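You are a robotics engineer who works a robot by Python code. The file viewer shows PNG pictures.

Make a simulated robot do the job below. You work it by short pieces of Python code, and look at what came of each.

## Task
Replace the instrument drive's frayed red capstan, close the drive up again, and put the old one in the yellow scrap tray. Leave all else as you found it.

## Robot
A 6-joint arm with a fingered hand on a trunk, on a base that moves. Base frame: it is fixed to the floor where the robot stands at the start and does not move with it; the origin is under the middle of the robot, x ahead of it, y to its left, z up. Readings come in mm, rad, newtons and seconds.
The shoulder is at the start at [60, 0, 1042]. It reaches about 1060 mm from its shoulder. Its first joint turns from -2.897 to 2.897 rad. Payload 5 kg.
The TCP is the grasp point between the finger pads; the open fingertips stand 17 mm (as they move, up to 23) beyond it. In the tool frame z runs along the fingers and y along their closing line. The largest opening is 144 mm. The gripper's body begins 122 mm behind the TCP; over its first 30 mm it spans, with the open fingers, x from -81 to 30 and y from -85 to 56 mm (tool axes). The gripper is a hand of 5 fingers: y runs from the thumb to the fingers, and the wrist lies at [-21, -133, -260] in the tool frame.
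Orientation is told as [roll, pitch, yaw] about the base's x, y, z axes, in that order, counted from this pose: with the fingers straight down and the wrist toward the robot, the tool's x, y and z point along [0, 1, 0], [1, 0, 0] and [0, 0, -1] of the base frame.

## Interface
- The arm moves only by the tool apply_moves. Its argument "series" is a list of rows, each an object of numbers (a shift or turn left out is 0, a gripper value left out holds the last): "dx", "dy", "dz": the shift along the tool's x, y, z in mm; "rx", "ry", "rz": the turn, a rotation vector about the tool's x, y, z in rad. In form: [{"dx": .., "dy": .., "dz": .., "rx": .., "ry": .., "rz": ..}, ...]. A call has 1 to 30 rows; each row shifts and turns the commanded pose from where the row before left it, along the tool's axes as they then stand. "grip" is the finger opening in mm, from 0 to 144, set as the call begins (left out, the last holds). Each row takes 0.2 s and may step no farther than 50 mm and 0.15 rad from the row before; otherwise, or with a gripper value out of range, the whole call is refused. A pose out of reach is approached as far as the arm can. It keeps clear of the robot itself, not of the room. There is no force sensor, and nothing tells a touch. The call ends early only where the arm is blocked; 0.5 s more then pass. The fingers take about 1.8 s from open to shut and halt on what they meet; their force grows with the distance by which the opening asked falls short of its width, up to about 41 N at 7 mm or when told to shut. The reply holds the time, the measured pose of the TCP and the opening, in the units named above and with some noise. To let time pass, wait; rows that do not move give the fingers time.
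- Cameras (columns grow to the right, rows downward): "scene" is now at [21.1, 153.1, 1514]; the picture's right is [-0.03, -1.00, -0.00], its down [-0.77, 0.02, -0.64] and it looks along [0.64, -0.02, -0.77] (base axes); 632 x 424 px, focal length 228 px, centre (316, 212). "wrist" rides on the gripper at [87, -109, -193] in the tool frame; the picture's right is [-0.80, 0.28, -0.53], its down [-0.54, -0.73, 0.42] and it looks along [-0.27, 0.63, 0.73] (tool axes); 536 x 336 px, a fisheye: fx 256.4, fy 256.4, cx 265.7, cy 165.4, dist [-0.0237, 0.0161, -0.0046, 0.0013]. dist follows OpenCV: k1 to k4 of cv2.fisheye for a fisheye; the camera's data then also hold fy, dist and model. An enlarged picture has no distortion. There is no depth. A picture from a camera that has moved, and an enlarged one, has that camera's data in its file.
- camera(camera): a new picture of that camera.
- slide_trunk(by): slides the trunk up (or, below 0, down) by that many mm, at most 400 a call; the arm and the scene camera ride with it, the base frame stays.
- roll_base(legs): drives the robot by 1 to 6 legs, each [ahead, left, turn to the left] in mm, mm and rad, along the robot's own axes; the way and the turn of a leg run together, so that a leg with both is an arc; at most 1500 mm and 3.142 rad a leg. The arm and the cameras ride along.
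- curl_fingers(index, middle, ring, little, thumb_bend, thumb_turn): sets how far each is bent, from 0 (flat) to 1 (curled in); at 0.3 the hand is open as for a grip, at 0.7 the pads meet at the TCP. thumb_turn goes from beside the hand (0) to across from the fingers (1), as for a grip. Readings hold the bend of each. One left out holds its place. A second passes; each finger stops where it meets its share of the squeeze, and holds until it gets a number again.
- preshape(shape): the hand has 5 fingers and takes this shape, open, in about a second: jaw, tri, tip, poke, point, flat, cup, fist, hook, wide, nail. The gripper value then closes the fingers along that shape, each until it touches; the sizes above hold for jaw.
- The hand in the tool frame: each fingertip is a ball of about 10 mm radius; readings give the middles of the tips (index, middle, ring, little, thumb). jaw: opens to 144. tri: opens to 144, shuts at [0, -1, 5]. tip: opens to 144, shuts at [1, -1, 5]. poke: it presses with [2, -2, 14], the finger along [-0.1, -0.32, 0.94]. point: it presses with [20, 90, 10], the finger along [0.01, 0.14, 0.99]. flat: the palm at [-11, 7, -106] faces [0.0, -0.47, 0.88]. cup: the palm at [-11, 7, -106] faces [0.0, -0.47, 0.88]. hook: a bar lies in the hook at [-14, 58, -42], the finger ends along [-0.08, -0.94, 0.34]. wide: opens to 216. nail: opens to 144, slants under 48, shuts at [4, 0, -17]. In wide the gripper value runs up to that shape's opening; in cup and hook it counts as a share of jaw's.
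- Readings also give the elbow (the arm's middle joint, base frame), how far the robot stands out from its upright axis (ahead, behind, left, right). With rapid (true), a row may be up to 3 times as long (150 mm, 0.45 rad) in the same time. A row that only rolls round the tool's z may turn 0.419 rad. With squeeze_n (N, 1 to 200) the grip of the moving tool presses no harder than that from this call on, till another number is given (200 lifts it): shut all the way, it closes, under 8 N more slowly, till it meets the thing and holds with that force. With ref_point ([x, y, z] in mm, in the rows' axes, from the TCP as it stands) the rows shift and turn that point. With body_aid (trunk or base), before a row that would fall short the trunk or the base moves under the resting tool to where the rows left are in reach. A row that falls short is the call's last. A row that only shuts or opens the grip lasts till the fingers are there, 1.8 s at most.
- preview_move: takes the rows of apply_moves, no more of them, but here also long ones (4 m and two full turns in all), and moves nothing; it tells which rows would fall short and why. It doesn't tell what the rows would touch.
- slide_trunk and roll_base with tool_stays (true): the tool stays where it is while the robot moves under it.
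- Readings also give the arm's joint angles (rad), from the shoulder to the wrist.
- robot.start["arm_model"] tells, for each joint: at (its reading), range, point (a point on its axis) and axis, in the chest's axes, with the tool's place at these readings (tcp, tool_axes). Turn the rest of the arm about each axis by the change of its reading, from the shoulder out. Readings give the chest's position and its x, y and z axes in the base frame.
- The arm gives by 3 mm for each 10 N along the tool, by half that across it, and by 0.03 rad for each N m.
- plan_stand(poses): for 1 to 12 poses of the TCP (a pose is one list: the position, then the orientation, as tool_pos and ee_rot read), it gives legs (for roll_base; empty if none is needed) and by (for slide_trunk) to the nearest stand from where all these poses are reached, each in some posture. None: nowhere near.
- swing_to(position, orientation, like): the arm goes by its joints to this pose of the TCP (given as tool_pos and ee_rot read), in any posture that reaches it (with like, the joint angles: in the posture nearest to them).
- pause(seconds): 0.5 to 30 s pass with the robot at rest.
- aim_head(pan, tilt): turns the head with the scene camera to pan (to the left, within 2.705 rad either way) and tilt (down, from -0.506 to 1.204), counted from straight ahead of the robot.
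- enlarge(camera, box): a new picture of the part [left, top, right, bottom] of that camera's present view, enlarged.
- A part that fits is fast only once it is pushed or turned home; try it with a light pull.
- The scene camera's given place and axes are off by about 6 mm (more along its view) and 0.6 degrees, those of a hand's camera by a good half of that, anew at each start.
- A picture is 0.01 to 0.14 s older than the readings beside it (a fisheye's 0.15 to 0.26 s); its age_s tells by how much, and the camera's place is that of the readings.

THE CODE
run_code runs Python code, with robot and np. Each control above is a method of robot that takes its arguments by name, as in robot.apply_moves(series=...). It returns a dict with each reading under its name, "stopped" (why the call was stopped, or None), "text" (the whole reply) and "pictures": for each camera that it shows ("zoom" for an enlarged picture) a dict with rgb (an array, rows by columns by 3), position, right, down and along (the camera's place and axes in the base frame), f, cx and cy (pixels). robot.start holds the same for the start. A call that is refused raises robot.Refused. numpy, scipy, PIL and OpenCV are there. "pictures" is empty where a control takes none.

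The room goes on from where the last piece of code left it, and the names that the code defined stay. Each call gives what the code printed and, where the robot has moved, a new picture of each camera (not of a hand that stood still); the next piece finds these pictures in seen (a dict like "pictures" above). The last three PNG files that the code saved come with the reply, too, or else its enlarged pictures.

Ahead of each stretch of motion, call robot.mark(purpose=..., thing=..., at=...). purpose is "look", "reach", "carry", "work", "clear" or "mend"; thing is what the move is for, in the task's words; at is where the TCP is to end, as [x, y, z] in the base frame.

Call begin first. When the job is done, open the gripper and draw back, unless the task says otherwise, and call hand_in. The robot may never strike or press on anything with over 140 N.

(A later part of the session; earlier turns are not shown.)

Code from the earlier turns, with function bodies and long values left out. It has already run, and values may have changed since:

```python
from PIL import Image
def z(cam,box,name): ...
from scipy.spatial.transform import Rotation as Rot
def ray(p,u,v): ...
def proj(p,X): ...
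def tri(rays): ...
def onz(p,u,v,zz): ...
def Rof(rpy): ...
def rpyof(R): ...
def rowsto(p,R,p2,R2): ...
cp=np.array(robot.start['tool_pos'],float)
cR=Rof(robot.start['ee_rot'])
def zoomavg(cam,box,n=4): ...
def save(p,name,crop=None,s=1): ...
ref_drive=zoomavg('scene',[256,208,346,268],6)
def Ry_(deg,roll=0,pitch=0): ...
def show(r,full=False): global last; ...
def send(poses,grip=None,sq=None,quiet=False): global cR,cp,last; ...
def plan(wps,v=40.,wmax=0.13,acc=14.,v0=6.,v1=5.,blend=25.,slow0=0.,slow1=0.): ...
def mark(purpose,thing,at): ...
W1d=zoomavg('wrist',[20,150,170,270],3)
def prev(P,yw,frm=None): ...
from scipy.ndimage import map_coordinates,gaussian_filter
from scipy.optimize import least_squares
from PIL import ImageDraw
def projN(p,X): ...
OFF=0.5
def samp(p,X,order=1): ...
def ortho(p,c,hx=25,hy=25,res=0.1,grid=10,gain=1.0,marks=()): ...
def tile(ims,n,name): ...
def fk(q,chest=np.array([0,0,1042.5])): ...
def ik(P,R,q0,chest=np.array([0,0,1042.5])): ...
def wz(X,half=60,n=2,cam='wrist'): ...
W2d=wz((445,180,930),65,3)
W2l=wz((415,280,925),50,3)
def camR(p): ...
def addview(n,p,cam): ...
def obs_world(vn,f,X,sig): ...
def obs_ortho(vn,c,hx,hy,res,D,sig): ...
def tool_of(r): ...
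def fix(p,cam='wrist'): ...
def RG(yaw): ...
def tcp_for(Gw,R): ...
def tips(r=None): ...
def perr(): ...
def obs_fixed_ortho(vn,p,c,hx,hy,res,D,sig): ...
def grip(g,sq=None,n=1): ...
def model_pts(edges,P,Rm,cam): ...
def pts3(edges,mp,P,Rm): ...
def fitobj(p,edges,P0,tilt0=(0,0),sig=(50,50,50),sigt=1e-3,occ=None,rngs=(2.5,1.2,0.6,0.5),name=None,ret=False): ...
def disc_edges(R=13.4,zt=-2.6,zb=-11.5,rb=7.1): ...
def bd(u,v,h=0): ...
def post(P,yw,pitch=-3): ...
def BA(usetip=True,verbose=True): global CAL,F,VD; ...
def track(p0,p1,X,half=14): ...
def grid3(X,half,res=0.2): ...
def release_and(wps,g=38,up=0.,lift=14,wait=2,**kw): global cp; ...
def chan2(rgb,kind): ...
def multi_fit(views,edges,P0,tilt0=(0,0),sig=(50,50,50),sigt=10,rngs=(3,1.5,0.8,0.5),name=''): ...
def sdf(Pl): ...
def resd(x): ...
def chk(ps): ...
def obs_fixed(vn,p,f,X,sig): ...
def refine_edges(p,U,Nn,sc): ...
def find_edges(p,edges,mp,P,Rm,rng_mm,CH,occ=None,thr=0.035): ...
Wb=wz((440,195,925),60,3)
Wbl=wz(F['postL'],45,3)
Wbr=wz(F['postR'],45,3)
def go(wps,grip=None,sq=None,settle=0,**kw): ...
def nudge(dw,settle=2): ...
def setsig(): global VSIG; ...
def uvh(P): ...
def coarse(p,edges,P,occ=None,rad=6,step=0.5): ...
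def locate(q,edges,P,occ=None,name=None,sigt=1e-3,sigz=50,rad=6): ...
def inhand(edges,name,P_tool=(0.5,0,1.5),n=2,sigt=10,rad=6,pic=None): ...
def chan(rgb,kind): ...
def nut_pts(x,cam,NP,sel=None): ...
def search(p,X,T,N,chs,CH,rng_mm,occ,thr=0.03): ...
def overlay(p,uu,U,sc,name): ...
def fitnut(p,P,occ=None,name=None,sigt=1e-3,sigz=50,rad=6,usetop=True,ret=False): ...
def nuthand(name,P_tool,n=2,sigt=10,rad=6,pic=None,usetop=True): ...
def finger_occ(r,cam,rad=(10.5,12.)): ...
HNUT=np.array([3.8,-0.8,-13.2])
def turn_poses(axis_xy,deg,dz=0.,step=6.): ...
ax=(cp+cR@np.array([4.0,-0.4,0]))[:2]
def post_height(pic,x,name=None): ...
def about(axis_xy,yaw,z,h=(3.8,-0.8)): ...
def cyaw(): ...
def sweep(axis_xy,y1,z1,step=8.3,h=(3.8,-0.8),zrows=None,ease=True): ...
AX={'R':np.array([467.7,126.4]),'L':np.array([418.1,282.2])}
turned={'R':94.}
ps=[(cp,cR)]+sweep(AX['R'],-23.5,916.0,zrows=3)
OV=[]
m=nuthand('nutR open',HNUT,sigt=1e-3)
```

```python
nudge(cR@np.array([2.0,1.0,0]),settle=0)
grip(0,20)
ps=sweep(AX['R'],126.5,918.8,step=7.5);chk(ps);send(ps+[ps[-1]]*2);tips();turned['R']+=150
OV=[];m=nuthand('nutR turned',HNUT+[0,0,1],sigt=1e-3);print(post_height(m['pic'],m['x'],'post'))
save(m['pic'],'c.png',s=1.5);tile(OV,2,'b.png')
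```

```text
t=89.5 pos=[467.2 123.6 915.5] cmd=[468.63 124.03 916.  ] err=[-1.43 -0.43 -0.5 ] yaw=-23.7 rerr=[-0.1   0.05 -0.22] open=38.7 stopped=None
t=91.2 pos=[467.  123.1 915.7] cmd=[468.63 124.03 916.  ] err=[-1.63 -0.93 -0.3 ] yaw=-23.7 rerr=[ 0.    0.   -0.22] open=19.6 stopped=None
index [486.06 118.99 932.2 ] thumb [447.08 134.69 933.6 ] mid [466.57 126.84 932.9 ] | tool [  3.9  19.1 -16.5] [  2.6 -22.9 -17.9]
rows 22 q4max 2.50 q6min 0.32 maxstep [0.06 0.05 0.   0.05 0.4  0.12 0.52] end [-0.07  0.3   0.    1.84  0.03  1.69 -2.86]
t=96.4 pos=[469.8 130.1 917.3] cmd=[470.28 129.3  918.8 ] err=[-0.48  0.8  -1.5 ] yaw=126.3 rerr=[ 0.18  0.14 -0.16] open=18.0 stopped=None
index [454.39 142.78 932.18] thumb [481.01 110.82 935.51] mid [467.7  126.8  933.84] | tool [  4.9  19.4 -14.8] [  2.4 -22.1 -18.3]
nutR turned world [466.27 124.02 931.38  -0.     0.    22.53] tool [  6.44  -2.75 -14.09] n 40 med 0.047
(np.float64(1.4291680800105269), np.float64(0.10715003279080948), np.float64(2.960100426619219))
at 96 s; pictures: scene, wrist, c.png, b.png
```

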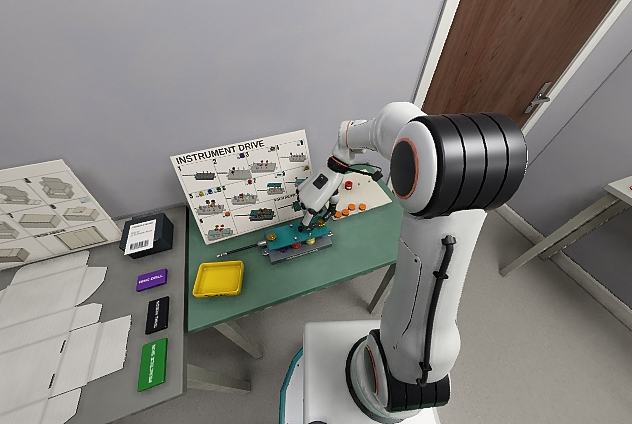

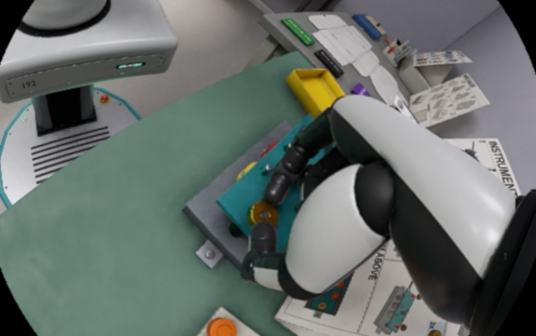

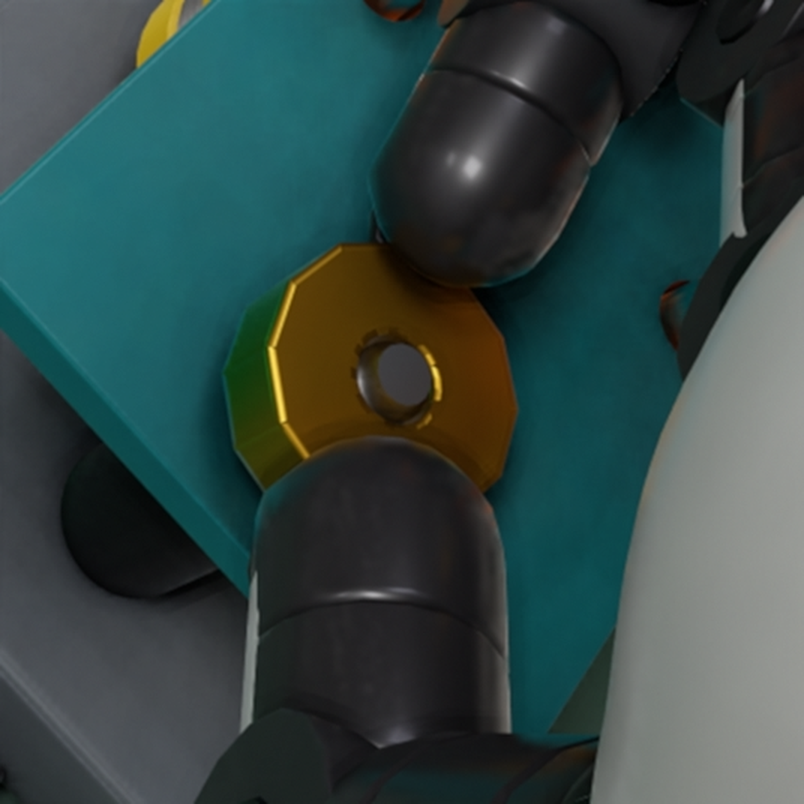

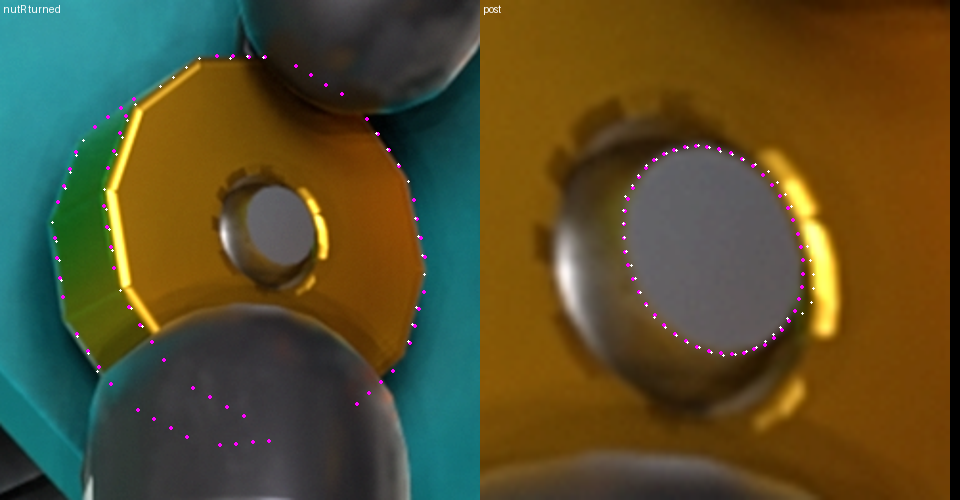

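```python
nudge(np.array([0,0,2.8]));tips()
OV=[];m=nuthand('nutR pulled',m['h'],sigt=1e-3);print(post_height(m['pic'],m['x'],'post'));tile(OV,2,'b.png')
```

```text
t=97.1 pos=[469.5 129.9 917.7] cmd=[470.28 129.3  921.6 ] err=[-0.78  0.6  -3.9 ] yaw=126.4 rerr=[ 0.05  0.03 -0.11] open=17.4 stopped=None
index [454.05 142.6  932.52] thumb [481.03 111.05 933.98] mid [467.54 126.82 933.25] | tool [  4.9  19.4 -14.8] [  1.9 -22.  -16.3]
nutR pulled world [467.67 126.49 930.23   0.     0.    24.64] tool [  3.5   -1.64 -12.53] n 39 med 0.046
(np.float64(1.528409918225293), np.float64(0.0950866592725625), np.float64(2.978539886743458))
at 97 s; pictures: scene, wrist, b.png
```

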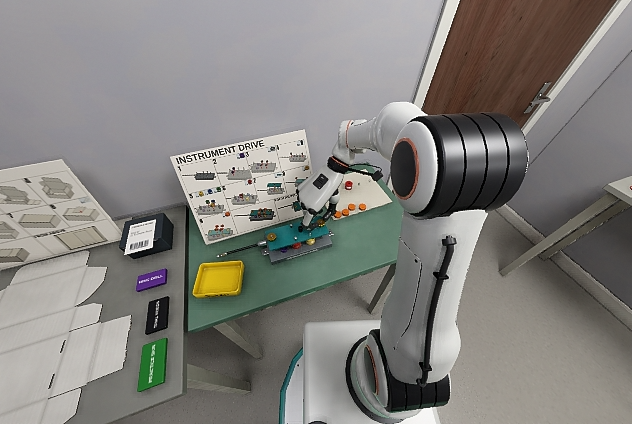

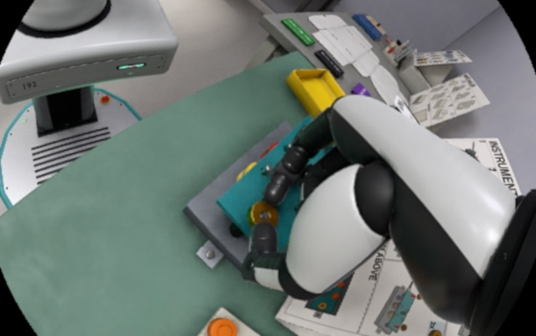

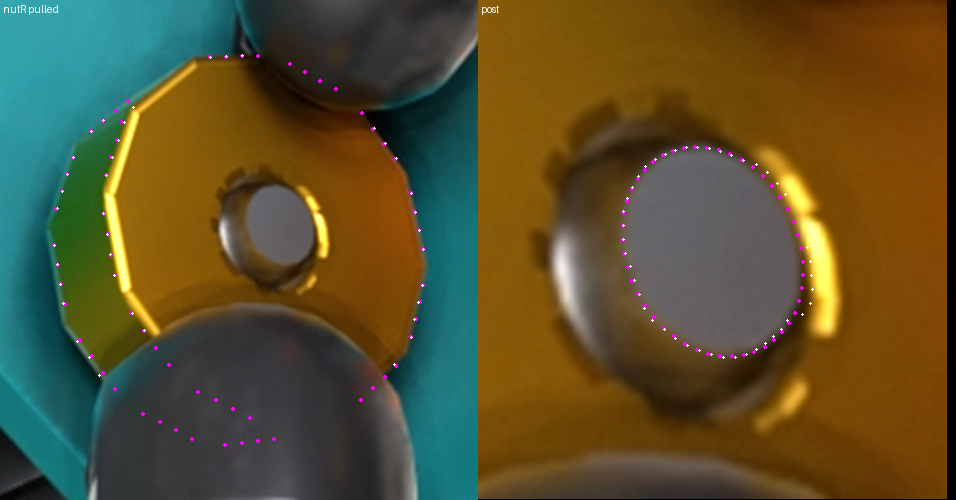

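```python
def stroke(k,phi,ztop,y_lo=-23.5,y_hi=127.,hback=(1.8,-1.6),relax=4.0,pull=4.0):
    """one more anticlockwise stroke; phi: the nut's turn now, ztop: its top now"""
    global m,OV
    y0=y_lo+((phi+15-y_lo+15)%30-15);zg=ztop-13.3
    send([(cp+[0,0,-relax],cR)],quiet=True)
    ps=[(cp,cR)]+sweep(AX[k],y0,zg,zrows=3,h=hback)
    send(ps+[ps[-1]]*2,grip=38)
    OV=[];m=nuthand('open',HNUT,sigt=1e-3);print('  post',post_height(m['pic'],m['x'])[0])
    d=m['h']-np.array([3.8,-0.8,-13.3])
    if abs(d[0])>1.8 or abs(d[2])>2.2: nudge(cR@(d*[0.8,0.8,0.6]),settle=0)
    grip(0,20)
    ps=sweep(AX[k],y_hi,zg+0.8,step=7.5);n=len(ps)
    ps=[(p+[0,0,pull*max(0,(i-(n-7))/6)],R) for i,(p,R) in enumerate(ps)]
    send(ps+[ps[-1]]*2);tips();turned[k]+=y_hi-y0
    m=nuthand('turned',HNUT+[0,0,1],sigt=1e-3);ph=post_height(m['pic'],m['x'],'post')[0];print('turned',turned[k],'post',ph)
    save(m['pic'],'c.png',s=1.5);tile(OV,3,'b.png');return ph
stroke('R',23.5,929.8)
```

```text
t=103.5 pos=[468.7 124.5 914.7] cmd=[468.53 124.14 916.5 ] err=[ 0.17  0.36 -1.8 ] yaw=-21.8 rerr=[-0.08 -0.21 -0.33] open=38.4 stopped=None
open world [468.54 127.86 928.58   0.     0.    21.71] tool [  3.06  -1.35 -13.89] n 55 med 0.040
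  post 1.3658383904872835
t=105.2 pos=[468.3 124.2 914.8] cmd=[468.53 124.14 916.5 ] err=[-0.23  0.06 -1.7 ] yaw=-21.8 rerr=[-0.05  0.02 -0.27] open=20.2 stopped=None
index [487.95 120.57 931.  ] thumb [447.28 135.2  932.4 ] mid [467.62 127.88 931.7 ] | tool [  3.9  19.6 -16.2] [  2.4 -23.6 -17.6]
t=110.4 pos=[470.1 129.2 916. ] cmd=[470.25 129.33 921.3 ] err=[-0.15 -0.13 -5.3 ] yaw=126.7 rerr=[-0.16 -0.26 -0.32] open=17.4 stopped=None
index [455.56 142.15 930.3 ] thumb [480.01 109.64 933.8 ] mid [467.79 125.89 932.05] | tool [  3.9  19.  -14.4] [  3.7 -21.7 -17.7]
turned world [467.77 126.91 930.52   0.     0.    -9.7 ] tool [  3.21  -0.52 -14.52] n 37 med 0.031
turned 392.5 post 1.0037790774833866
at 110 s; pictures: scene, wrist, c.png, b.png
```

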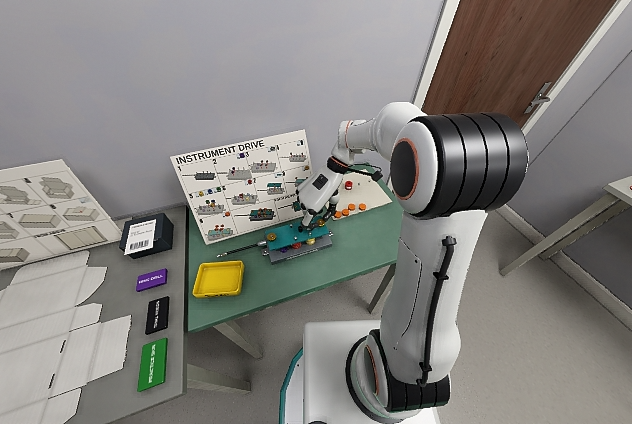

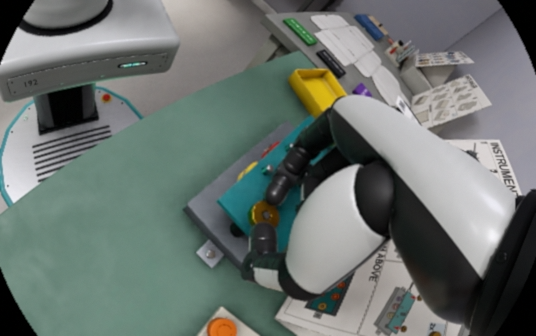

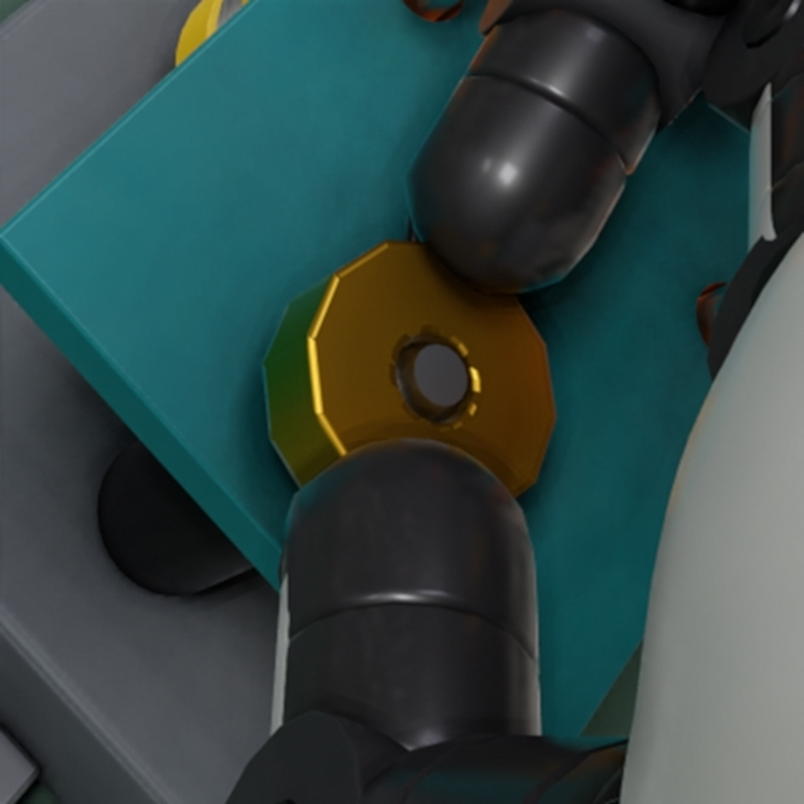

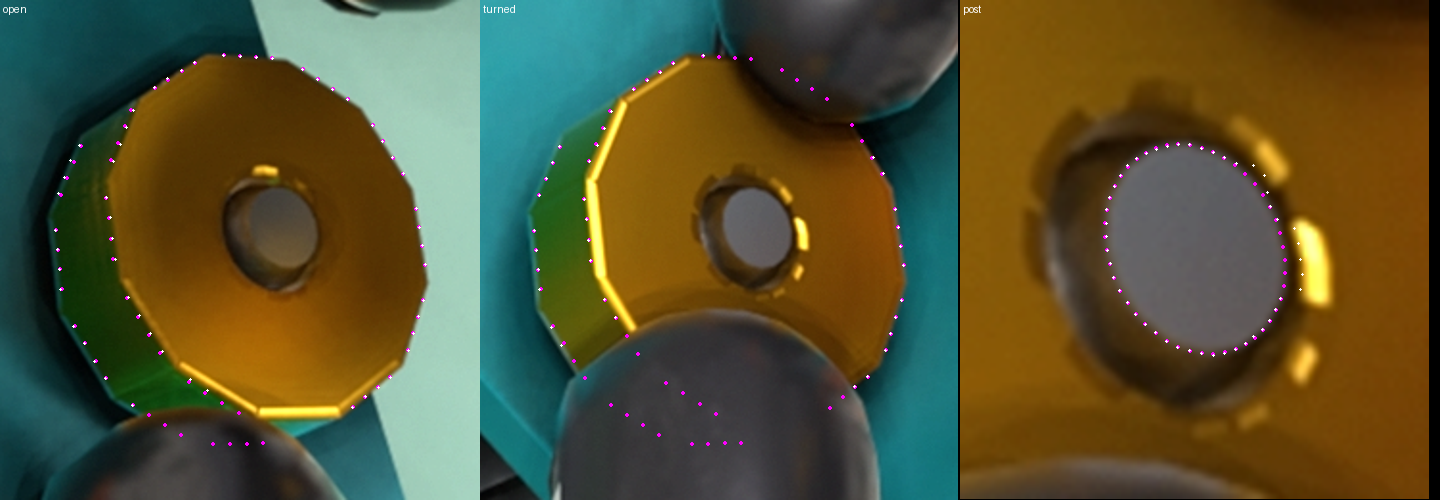

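```python
stroke('R',20.3,930.3,relax=4.5)
```

```text
t=116.9 pos=[467.  122.2 914.5] cmd=[468.4 124.1 917. ] err=[-1.4 -1.9 -2.5] yaw=-25.2 rerr=[-0.02 -0.05 -0.51] open=38.7 stopped=None
open world [467.18 125.26 929.62   0.     0.   -10.29] tool [  2.84  -1.13 -15.12] n 54 med 0.074
  post 0.8741248973273059
t=118.6 pos=[467.8 123.1 915.7] cmd=[468.4 124.1 917. ] err=[-0.6 -1.  -1.3] yaw=-25.0 rerr=[ 0.12  0.13 -0.28] open=19.5 stopped=None
index [487.14 119.04 931.45] thumb [447.89 135.89 933.87] mid [467.52 127.46 932.66] | tool [  4.5  19.2 -15.8] [  3.2 -23.5 -18.1]
t=124.0 pos=[468.9 129.8 917.6] cmd=[470.25 129.33 921.8 ] err=[-1.35  0.47 -4.2 ] yaw=126.7 rerr=[ 0.23 -0.11 -0.32] open=18.0 stopped=None
index [454.21 142.89 932.92] thumb [480.64 111.07 936.05] mid [467.43 126.98 934.49] | tool [  3.9  19.3 -15.3] [  1.7 -22.  -18.5]
turned world [467.72 126.3  932.42  -0.     0.    23.21] tool [  2.98  -2.07 -14.84] n 40 med 0.037
turned 544.2 post 0.3941825746368295
at 124 s; pictures: scene, wrist, c.png, b.png
```

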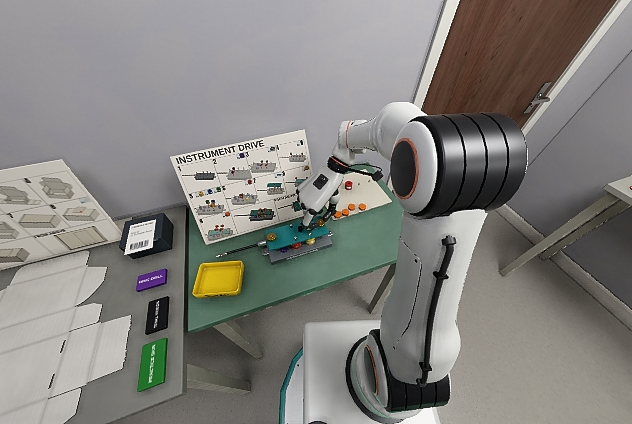

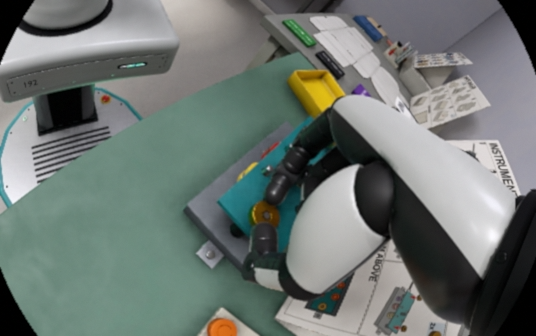

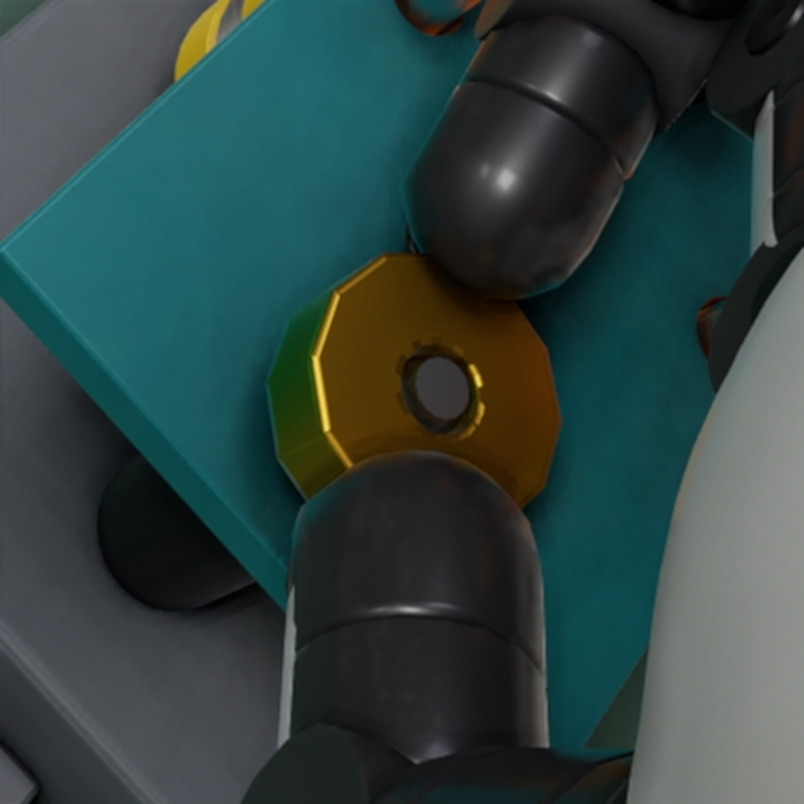

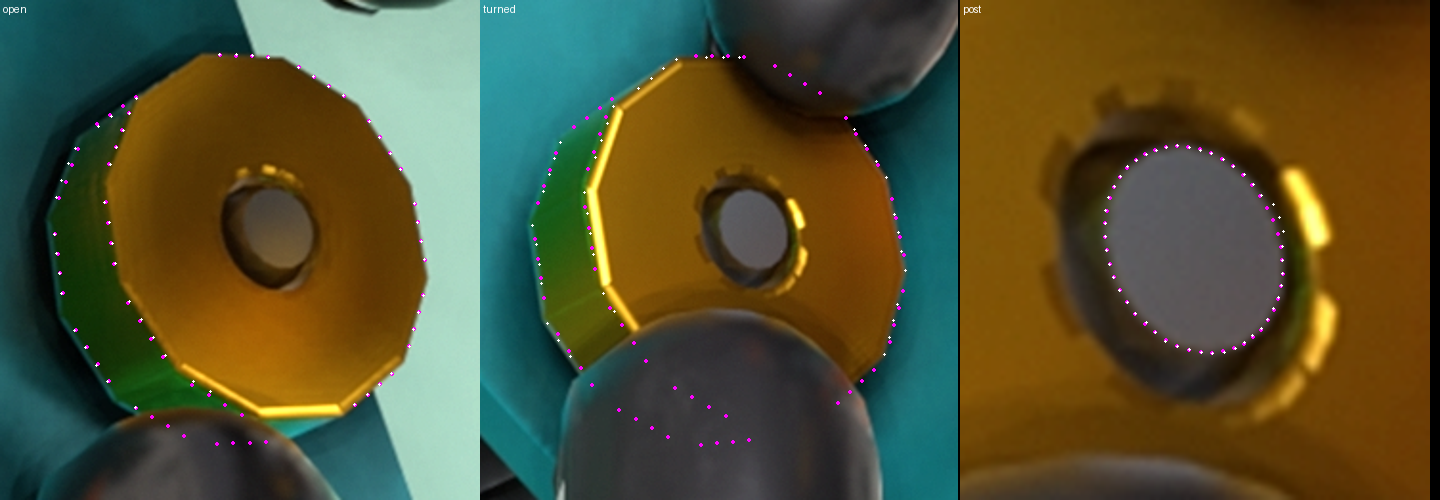

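```python
stroke('R',21.8,931.6,relax=3.5)
```

```text
t=130.4 pos=[468.5 123.8 915.2] cmd=[468.46 124.12 918.3 ] err=[ 0.04 -0.32 -3.1 ] yaw=-23.1 rerr=[-0.1  -0.39  0.11] open=38.7 stopped=None
open world [467.76 125.96 930.03   0.     0.    23.18] tool [  1.72  -1.42 -14.84] n 52 med 0.046
  post 0.39176686796088234
t=130.9 pos=[466.1 121.6 916.4] cmd=[467.35 122.78 919.23] err=[-1.25 -1.18 -2.83] yaw=-23.1 rerr=[-0.1  -0.39  0.11] open=38.7 stopped=None
t=132.6 pos=[466.2 122.1 916.9] cmd=[467.35 122.78 919.23] err=[-1.15 -0.68 -2.33] yaw=-23.1 rerr=[-0.08 -0.34  0.11] open=19.6 stopped=None
index [485.81 118.62 933.12] thumb [447.33 133.17 934.27] mid [466.57 125.89 933.7 ] | tool [  4.5  19.5 -16.1] [  2.8 -21.6 -17.5]
t=137.9 pos=[472.3 130.3 917.9] cmd=[470.25 129.33 923.1 ] err=[ 2.05  0.97 -5.2 ] yaw=127.1 rerr=[ 0.16 -0.31  0.08] open=18.2 stopped=None
index [456.91 143.88 933.46] thumb [482.77 111.79 935.8 ] mid [469.84 127.83 934.63] | tool [  4.   20.1 -15.6] [  2.7 -21.1 -17.9]
turned world [467.19 126.09 931.42  -0.     0.    22.31] tool [  6.53  -0.29 -13.56] n 40 med 0.032
turned 694.4000000000001 post 2.4312837759516697
at 138 s; pictures: scene, wrist, c.png, b.png
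```

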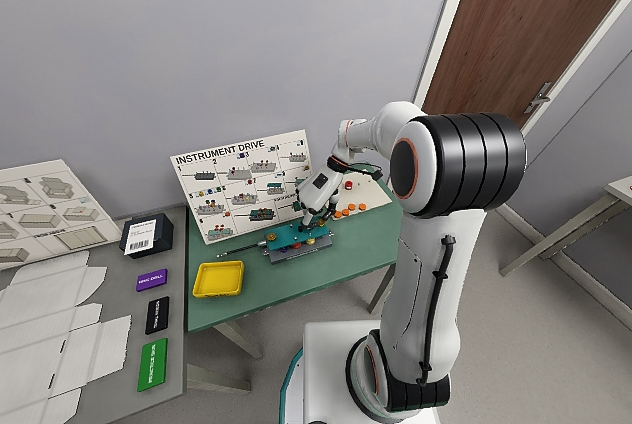

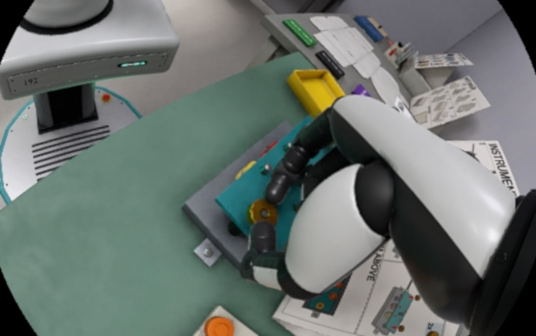

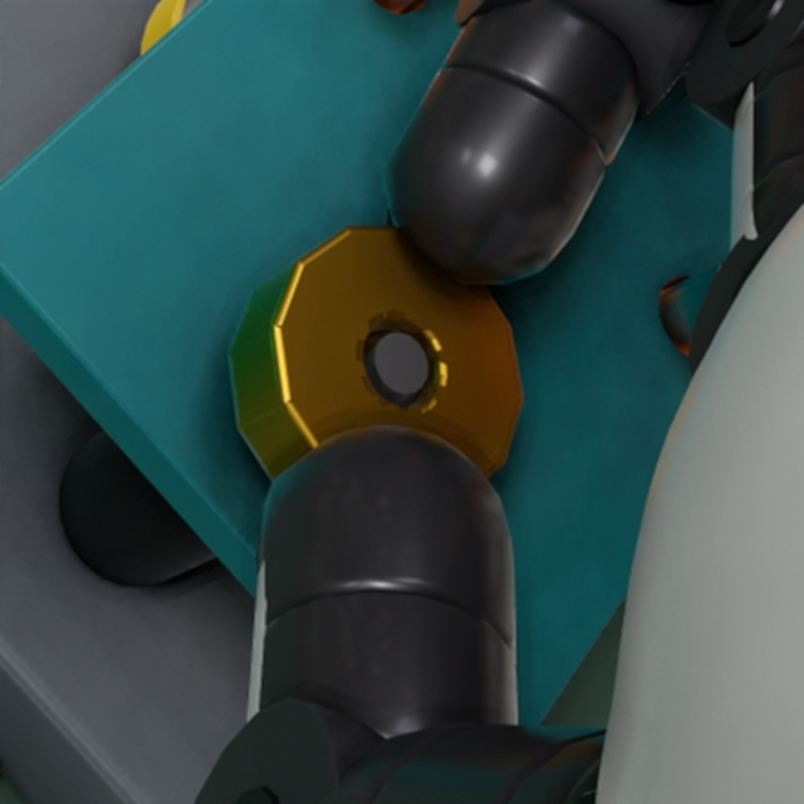

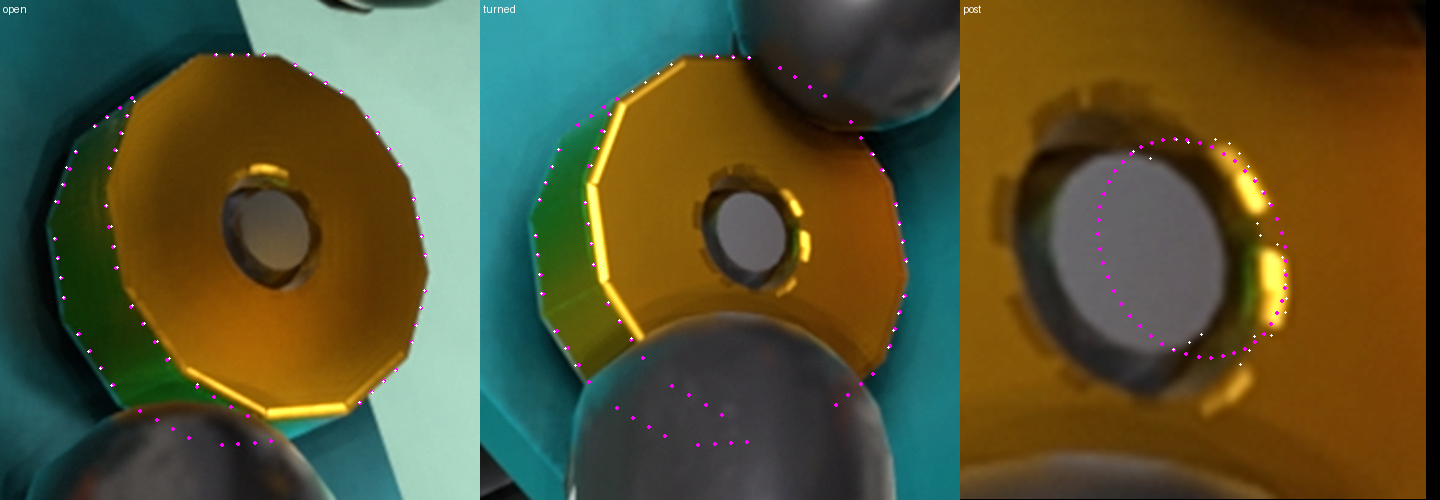

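```python
PH0=[2.2]
def post_height(pic,x,name=None,h0=None):
    q=fix(pic);a=gaussian_filter(q['rgb'].astype(float),(0.7,0.7,0));CHx={'b':np.log(a[...,2]+12)}
    an=np.linspace(0,2*np.pi,48,endpoint=False);N=np.stack([np.cos(an),np.sin(an),0*an],-1);T=np.stack([-N[:,1],N[:,0],0*an],-1)
    hs=np.arange(-3,3.2,0.2);sc_=[]
    for h in hs:
        v=[]
        for rr in(2.6,3.35):
            uv=projN(q,x[:3]+[0,0,h]+rr*N)-OFF;v.append(map_coordinates(CHx['b'],[uv[:,1],uv[:,0]],order=1))
        sc_.append(np.mean(np.clip(v[0]-v[1],-.3,.7)))
    P=x[:3]+[0,0,hs[np.argmax(sc_)]];y=P[:2].copy()
    for rg in(0.5,0.4,0.3):
        idx,U,n,sc=search(q,np.r_[y,P[2]]+2.97*N,T,N,['b']*48,CHx,rg,None,thr=0.02)
        if len(idx)<6: return np.nan,np.nan
        y=least_squares(lambda y:np.sum((projN(q,np.r_[y,P[2]]+2.97*N[idx])-U)*n,1)/sc/0.05,y,loss='cauchy').x
    o=q['position'];d=np.r_[y,P[2]]-o;t=((x[:2]-o[:2])@d[:2])/(d[:2]@d[:2]);Z=o+t*d
    if name: overlay(q,projN(q,np.r_[y,P[2]]+2.97*N),U,sc,name)
    return Z[2]-x[2],np.linalg.norm(Z[:2]-x[:2])
print(post_height(m['pic'],m['x']))
stroke('R',22.3,932.6,relax=4.0,hback=(2.8,-1.2))
```

```text
(np.float64(-0.07560425283497807), np.float64(0.12358224406423782))
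t=144.3 pos=[467.7 122.3 917.8] cmd=[467.73 123.35 919.3 ] err=[-0.03 -1.05 -1.5 ] yaw=-22.7 rerr=[-0.27 -0.2  -0.05] open=38.4 stopped=None
open world [467.73 126.56 930.63   0.     0.    22.18] tool [  3.9   -1.56 -12.85] n 57 med 0.044
  post -0.09182451190065422
t=145.8 pos=[467.4 122.  918.1] cmd=[467.73 123.35 919.3 ] err=[-0.33 -1.35 -1.2 ] yaw=-22.7 rerr=[-0.27 -0.2  -0.05] open=20.0 stopped=None
index [485.81 118.78 934.28] thumb [447.89 134.15 936.68] mid [466.85 126.46 935.48] | tool [  4.1  18.3 -16.1] [  3.6 -22.6 -18.7]
t=151.0 pos=[470.2 129.6 920.8] cmd=[470.25 129.33 924.1 ] err=[-0.05  0.27 -3.3 ] yaw=126.9 rerr=[-0.18  0.15 -0.15] open=17.3 stopped=None
index [455.88 142.63 936.3 ] thumb [482.4  110.77 938.43] mid [469.14 126.7  937.36] | tool [  3.7  19.  -15.5] [  1.6 -22.4 -17.6]
turned world [466.61 123.57 931.71  -0.     0.    22.85] tool [  6.53  -2.68 -10.89] n 42 med 0.031
turned 844.1000000000001 post -0.5994031042373535
at 151 s; pictures: scene, wrist, c.png, b.png
```

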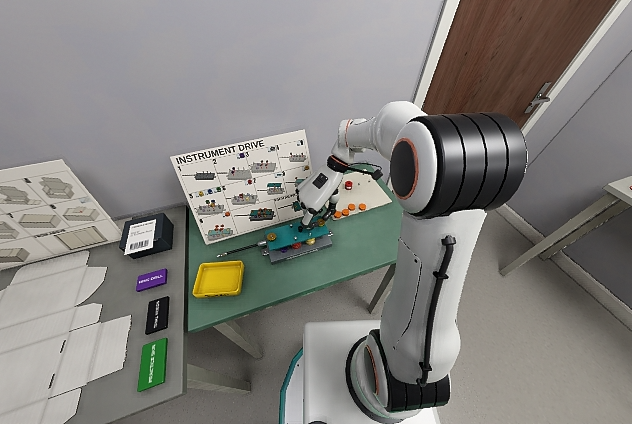

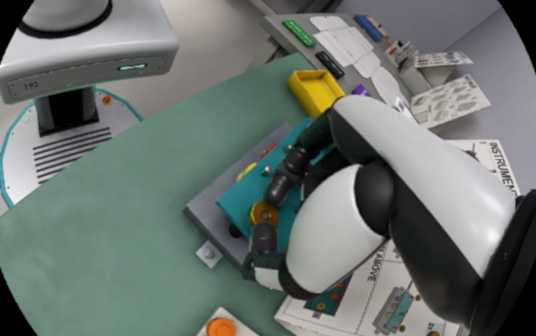

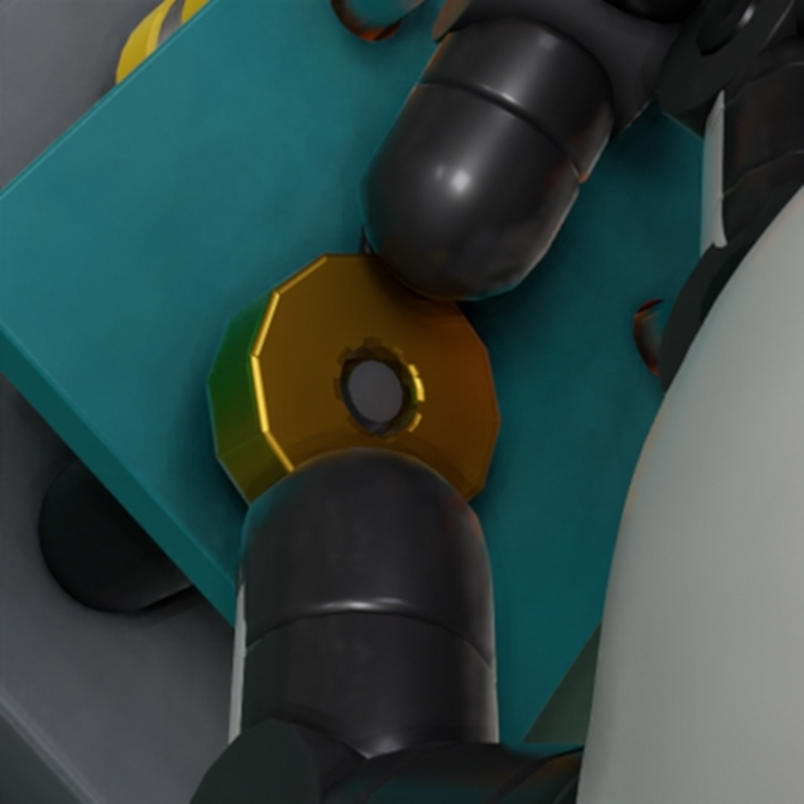

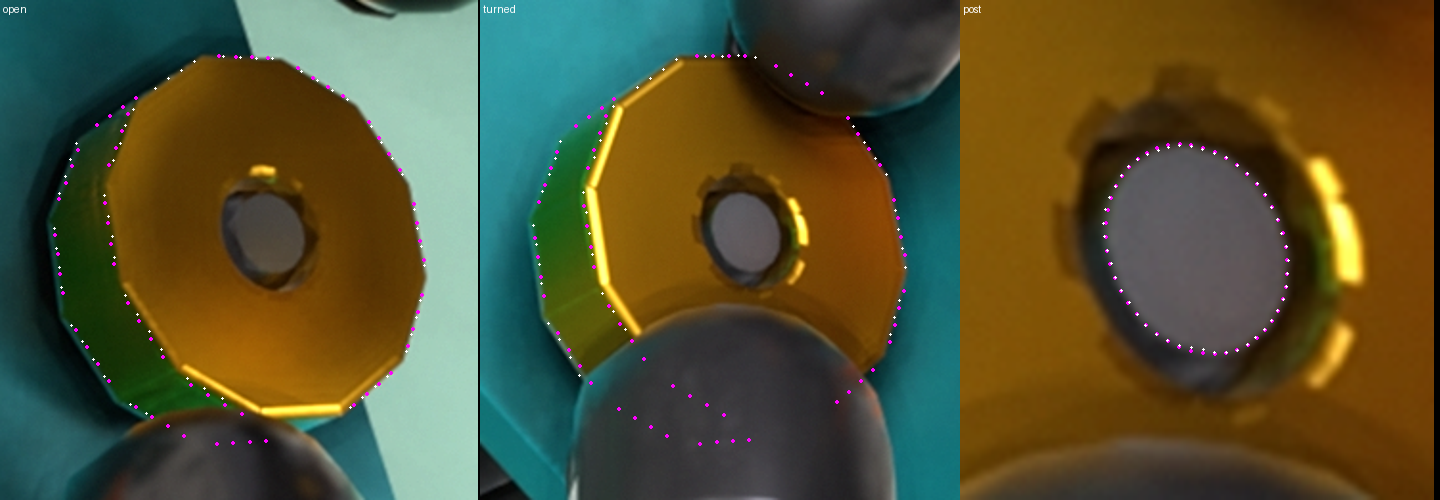

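```python
DC=np.mean([F[k] for k in('pfr','pfl','pnr','pnl')],0);vv=(F['pfl']+F['pnl']-F['pfr']-F['pnr'])/2;DYAW=np.degrees(np.arctan2(-vv[0],vv[1]))
du=np.array([np.cos(np.radians(DYAW)),np.sin(np.radians(DYAW)),0]);dv=np.array([-du[1],du[0],0])
print(DC,DYAW,np.linalg.norm(vv),np.linalg.norm((F['pfl']+F['pfr']-F['pnr']-F['pnl'])/2))
for k in('FR','FL','NR','NL','knob','postR','postL'): print(k,(F[k]-DC)@du,(F[k]-DC)@dv,F[k][2]-DC[2])
PD=np.array([75.1,195.0,4.0])
def plate_R(x): return Rot.from_rotvec(np.radians([x[3],x[4],0])).as_matrix()@Rot.from_euler('z',np.radians(x[5])).as_matrix()
def plate_pts(x,cam,PD,sel=None):
    Rm=plate_R(x);Nl=np.array([[1,0,0],[0,1,0],[-1,0,0],[0,-1,0.]]);Tl=np.array([[0,1,0],[1,0,0],[0,1,0],[1,0,0.]])
    if sel is None:
        c=Rm.T@(cam-x[:3]);sel=[]
        for k in range(4):
            near=c@Nl[k]>PD[k%2]/2
            for t in np.linspace(-0.96,0.96,50 if k%2==0 else 24): sel.append((k,t,int(near)))
    k=np.array([s[0] for s in sel]);t=np.array([s[1] for s in sel]);nb=np.array([s[2] for s in sel])
    X=Nl[k]*(PD[k%2]/2)[:,None]+Tl[k]*(t*PD[(k+1)%2]/2)[:,None];X[:,2]=-PD[2]*nb
    return x[:3]+X@Rm.T,Tl[k]@Rm.T,Nl[k]@Rm.T,sel
def chanT(rgb):
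    a=gaussian_filter(rgb.astype(float),(0.8,0.8,0));return (a[...,2]+a[...,1]*0.5-1.5*a[...,0])/(a.sum(-1)+20)*1.5
def fitplate(ps,x0,sig=(5,5,5,1e-3,1e-3,1e-3),rngs=(4,2,1,.7),name=None,ret=False,occs=None):
    x0=np.array(x0,float);x=x0.copy();CHs=[{'t':chanT(p['rgb'])} for p in ps]
    for rg in rngs:
        D=[]
        for j,(p,CH) in enumerate(zip(ps,CHs)):
            X,T,N,sel=plate_pts(x,p['position'],PD)
            idx,U,n,sc=search(p,X,T,N,['t']*len(X),CH,rg,occs[j] if occs else None,thr=0.04)
            if len(idx):
                uv=U-n*1.2*sc-OFF;ins=map_coordinates(CH['t'],[uv[:,1],uv[:,0]],order=1);k=ins>0.45
                if k.any(): D.append((p,[sel[i] for i in idx[k]],U[k],n[k],sc))
        n_=sum(len(d[1]) for d in D)
        res=lambda x:np.concatenate([np.sum((projN(p,plate_pts(x,None,PD,s2)[0])-U)*n,1)/sc/0.12 for p,s2,U,n,sc in D]+[(x-x0)/sig])
        def loss(z):
            rho=np.stack([np.log1p(z),1/(1+z),-1/(1+z)**2]);rho[0,n_:]=z[n_:];rho[1,n_:]=1;rho[2,n_:]=0;return rho
        s=least_squares(res,x,loss=loss,f_scale=max(1,rg*2));x=s.x
    info=dict(n=np.bincount([q[0] for d in D for q in d[1]],minlength=4),med=np.median(np.abs(s.fun[:n_]))*0.12)
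    if name:
        for p,s2,U,n,sc in D:
            im=Image.fromarray(np.clip(p['rgb']*1.5,0,255).astype(np.uint8));d=ImageDraw.Draw(im)
            for q in projN(p,plate_pts(x,p['position'],PD)[0]): d.ellipse([q[0]-1.5,q[1]-1.5,q[0]+1.5,q[1]+1.5],fill=(255,0,255))
            for q in U: d.ellipse([q[0]-1,q[1]-1,q[0]+1,q[1]+1],fill=(255,255,255))
            d.text((3,3),name,fill='white');OV.append(im)
    return (x,info,D) if ret else (x,info)
PX0=np.r_[DC,0,0,DYAW]
for it in range(2):
    OV=[];DAT=[]
    for nm,ps in[('S',[fix(ref_drive,'scene')]),('W2',[fix(W2d),fix(W2l)]),('Wb',[fix(Wb),fix(Wbl),fix(Wbr)]),('W1',[fix(W1d)])]:
        x,info,D=fitplate(ps,PX0,sig=(5,5,.05,1e-3,1e-3,1),name=nm,ret=True);DAT.append((x,D));print(nm,x-PX0,info)
    def res(y): return np.concatenate([np.sum((projN(p,plate_pts(np.r_[y[3+3*k:5+3*k],x[2:5],y[5+3*k]],None,y[:3],s2)[0])-U)*n,1)/sc/0.1 for k,(x,D) in enumerate(DAT) for p,s2,U,n,sc in D])
    s=least_squares(res,np.r_[PD,np.ravel([d[0][[0,1,5]] for d in DAT])],loss='cauchy');PD=s.x[:3];print(PD)
tile(OV[:6],3,'a.png')
```

```text
[442.81 204.13 914.43] 17.64930506797791 194.87670589476858 75.51138286552616
FR 26.09056293862524 -35.867303605681606 15.067739287846507
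FL 25.993892948416484 12.130543058346882 15.063163438882157
NR -25.75097290091772 -35.880532367529085 15.074963344419757
NL -25.82788900503042 12.166457400651346 15.052421525110049
knob 0.3893132947648818 -11.970329737878984 19.596042125879194
postR 0.143665459319388 -81.6623404588559 16.641092871611136
postL 0.20105806201908924 81.95020831705783 16.650905893056688
S [-1.26 -0.2   0.07 -0.   -0.   -0.  ] {'n': array([21, 23, 50, 17]), 'med': np.float64(0.07567744235949306)}
W2 [-0.6  -0.31  0.13 -0.   -0.    0.07] {'n': array([19, 24, 38, 13]), 'med': np.float64(0.09130915469217556)}
Wb [-1.3  -0.41  0.11 -0.   -0.   -0.01] {'n': array([ 0, 16, 38, 18]), 'med': np.float64(0.04061386189982953)}
W1 [ 0.34  0.71  0.01 -0.   -0.   -0.2 ] {'n': array([ 6,  0, 37, 18]), 'med': np.float64(0.10472091758644073)}
[ 75.67 195.22   5.22]
S [-0.23  0.02  0.06 -0.   -0.   -0.02] {'n': array([34, 22, 50, 18]), 'med': np.float64(0.03801567335849202)}
W2 [-0.4  -0.37  0.05  0.    0.   -0.07] {'n': array([39, 24, 37, 13]), 'med': np.float64(0.046255060991368835)}
Wb [-0.21 -0.06  0.02  0.   -0.   -0.02] {'n': array([17, 15, 38, 17]), 'med': np.float64(0.06090977857801751)}
W1 [ 0.98  1.04  0.1   0.   -0.   -0.25] {'n': array([34,  0, 37, 18]), 'med': np.float64(0.14903181680356634)}
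[ 75.78 195.28   5.19]
at 151 s; pictures: a.png
```

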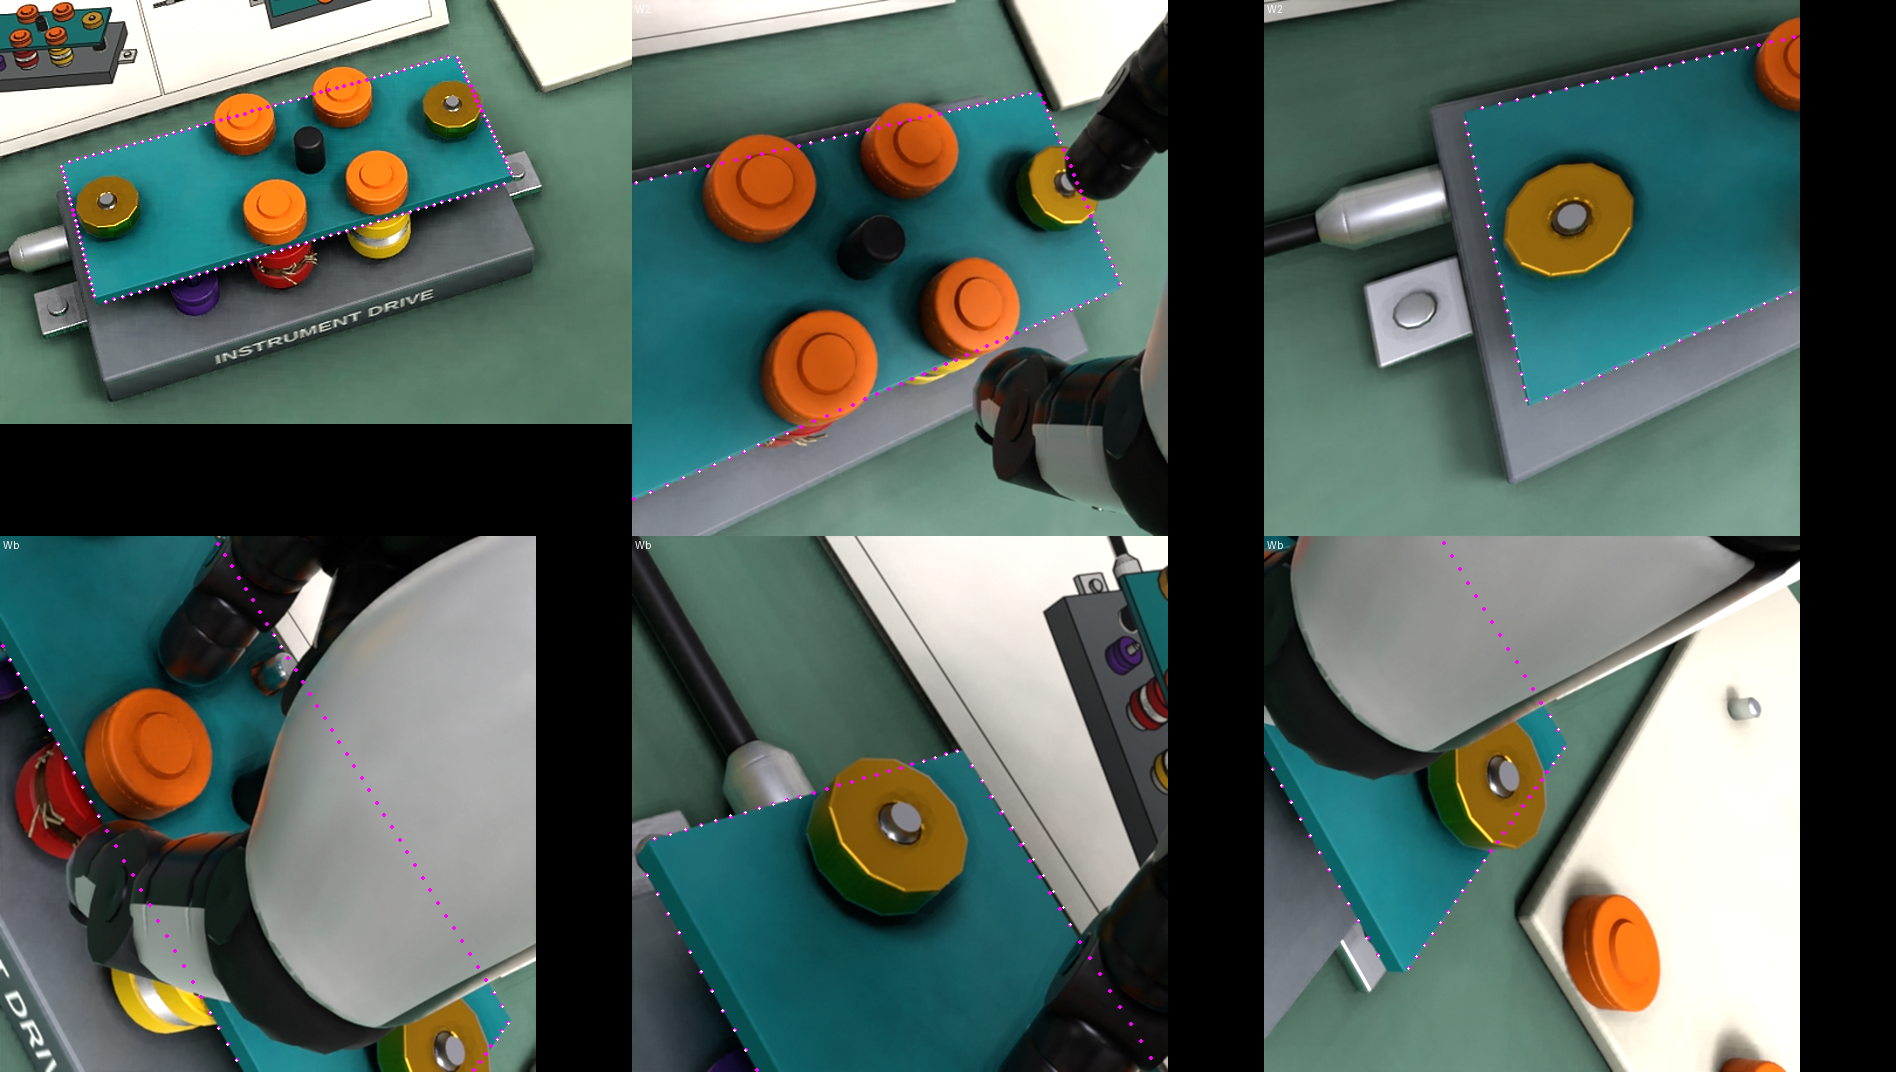

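```python
def dr(u,v,h=0): return DC+u*du+v*dv+np.array([0,0,h])
def drive_off(pts,half=58,name=None,n=1):
    """where the cover appears to be, less where it is: the error of this picture's pose"""
    ps=[fix(wz(P,half,n)) for P in pts]
    x,info=fitplate(ps,PX0,sig=(5,5,2.5,.15,.15,.3),name=name)
    return x,info
def to_drive(X,x):
    """a point measured in this picture's frame -> true frame, by the cover's apparent pose x"""
    return DC+plate_R(PX0)@(plate_R(x).T@(np.array(X[:3])-x[:3]))
POSTV={'R':-81.75,'L':81.85}
def nut_height(k,m):
    sg=1 if k=='L' else -1
    x,info=drive_off([dr(0,sg*70),dr(0,sg*10)])
    o=to_drive(fix(m['pic'])['position'],x);d=to_drive(m['x'],x)-o;A=dr(0.15,POSTV[k])
    t=((A[:2]-o[:2])@d[:2])/(d[:2]@d[:2]);Z=o+t*d
    print('  cover',x-PX0,info['n'],'nut top over cover %.2f (off axis %.2f)'%(Z[2]-DC[2],np.linalg.norm(Z[:2]-A[:2])));return Z[2]-DC[2]
nut_height('R',m)
send([(cp+[0,0,-3],cR)],quiet=True)
HS=(2.8,-0.8)
ps=[(cp,cR)]+sweep(AX['R'],28,916.0,zrows=3,h=HS)
send(ps+[ps[-1]]*2,grip=34);tips()
OV=[];m=nuthand('open',(3,-.8,-16),sigt=1e-3);print('  post',post_height(m['pic'],m['x'])[0]);nut_height('R',m)
save(m['pic'],'c.png',s=1.5);print(last['joint angles'])
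```

```text
cover [-0.71 -1.81 -0.84  0.08  0.16 -0.12] [ 5  1 64 19] nut top over cover 17.19 (off axis 0.29)
t=155.8 pos=[471.  123.8 913.4] cmd=[469.72 124.3  916.  ] err=[ 1.28 -0.5  -2.6 ] yaw=28.0 rerr=[ 0.11 -0.33  0.02] open=34.9 stopped=None
index [494.16 139.88 929.86] thumb [443.75 113.06 931.12] mid [468.95 126.47 930.49] | tool [  3.3  28.1 -16.3] [  3.3 -29.  -17.9]
open world [467.85 126.7  931.38  -0.     0.    23.13] tool [  4.02  -1.31 -17.99] n 55 med 0.046
  post -0.6042029278214613
  cover [-0.09  0.27  0.13  0.01  0.    0.19] [32  0 32  4] nut top over cover 16.74 (off axis 0.06)
[-0.134, -0.23, 0.0, 2.466, 0.548, 0.407, -1.011]
at 156 s; pictures: scene, wrist, c.png
```

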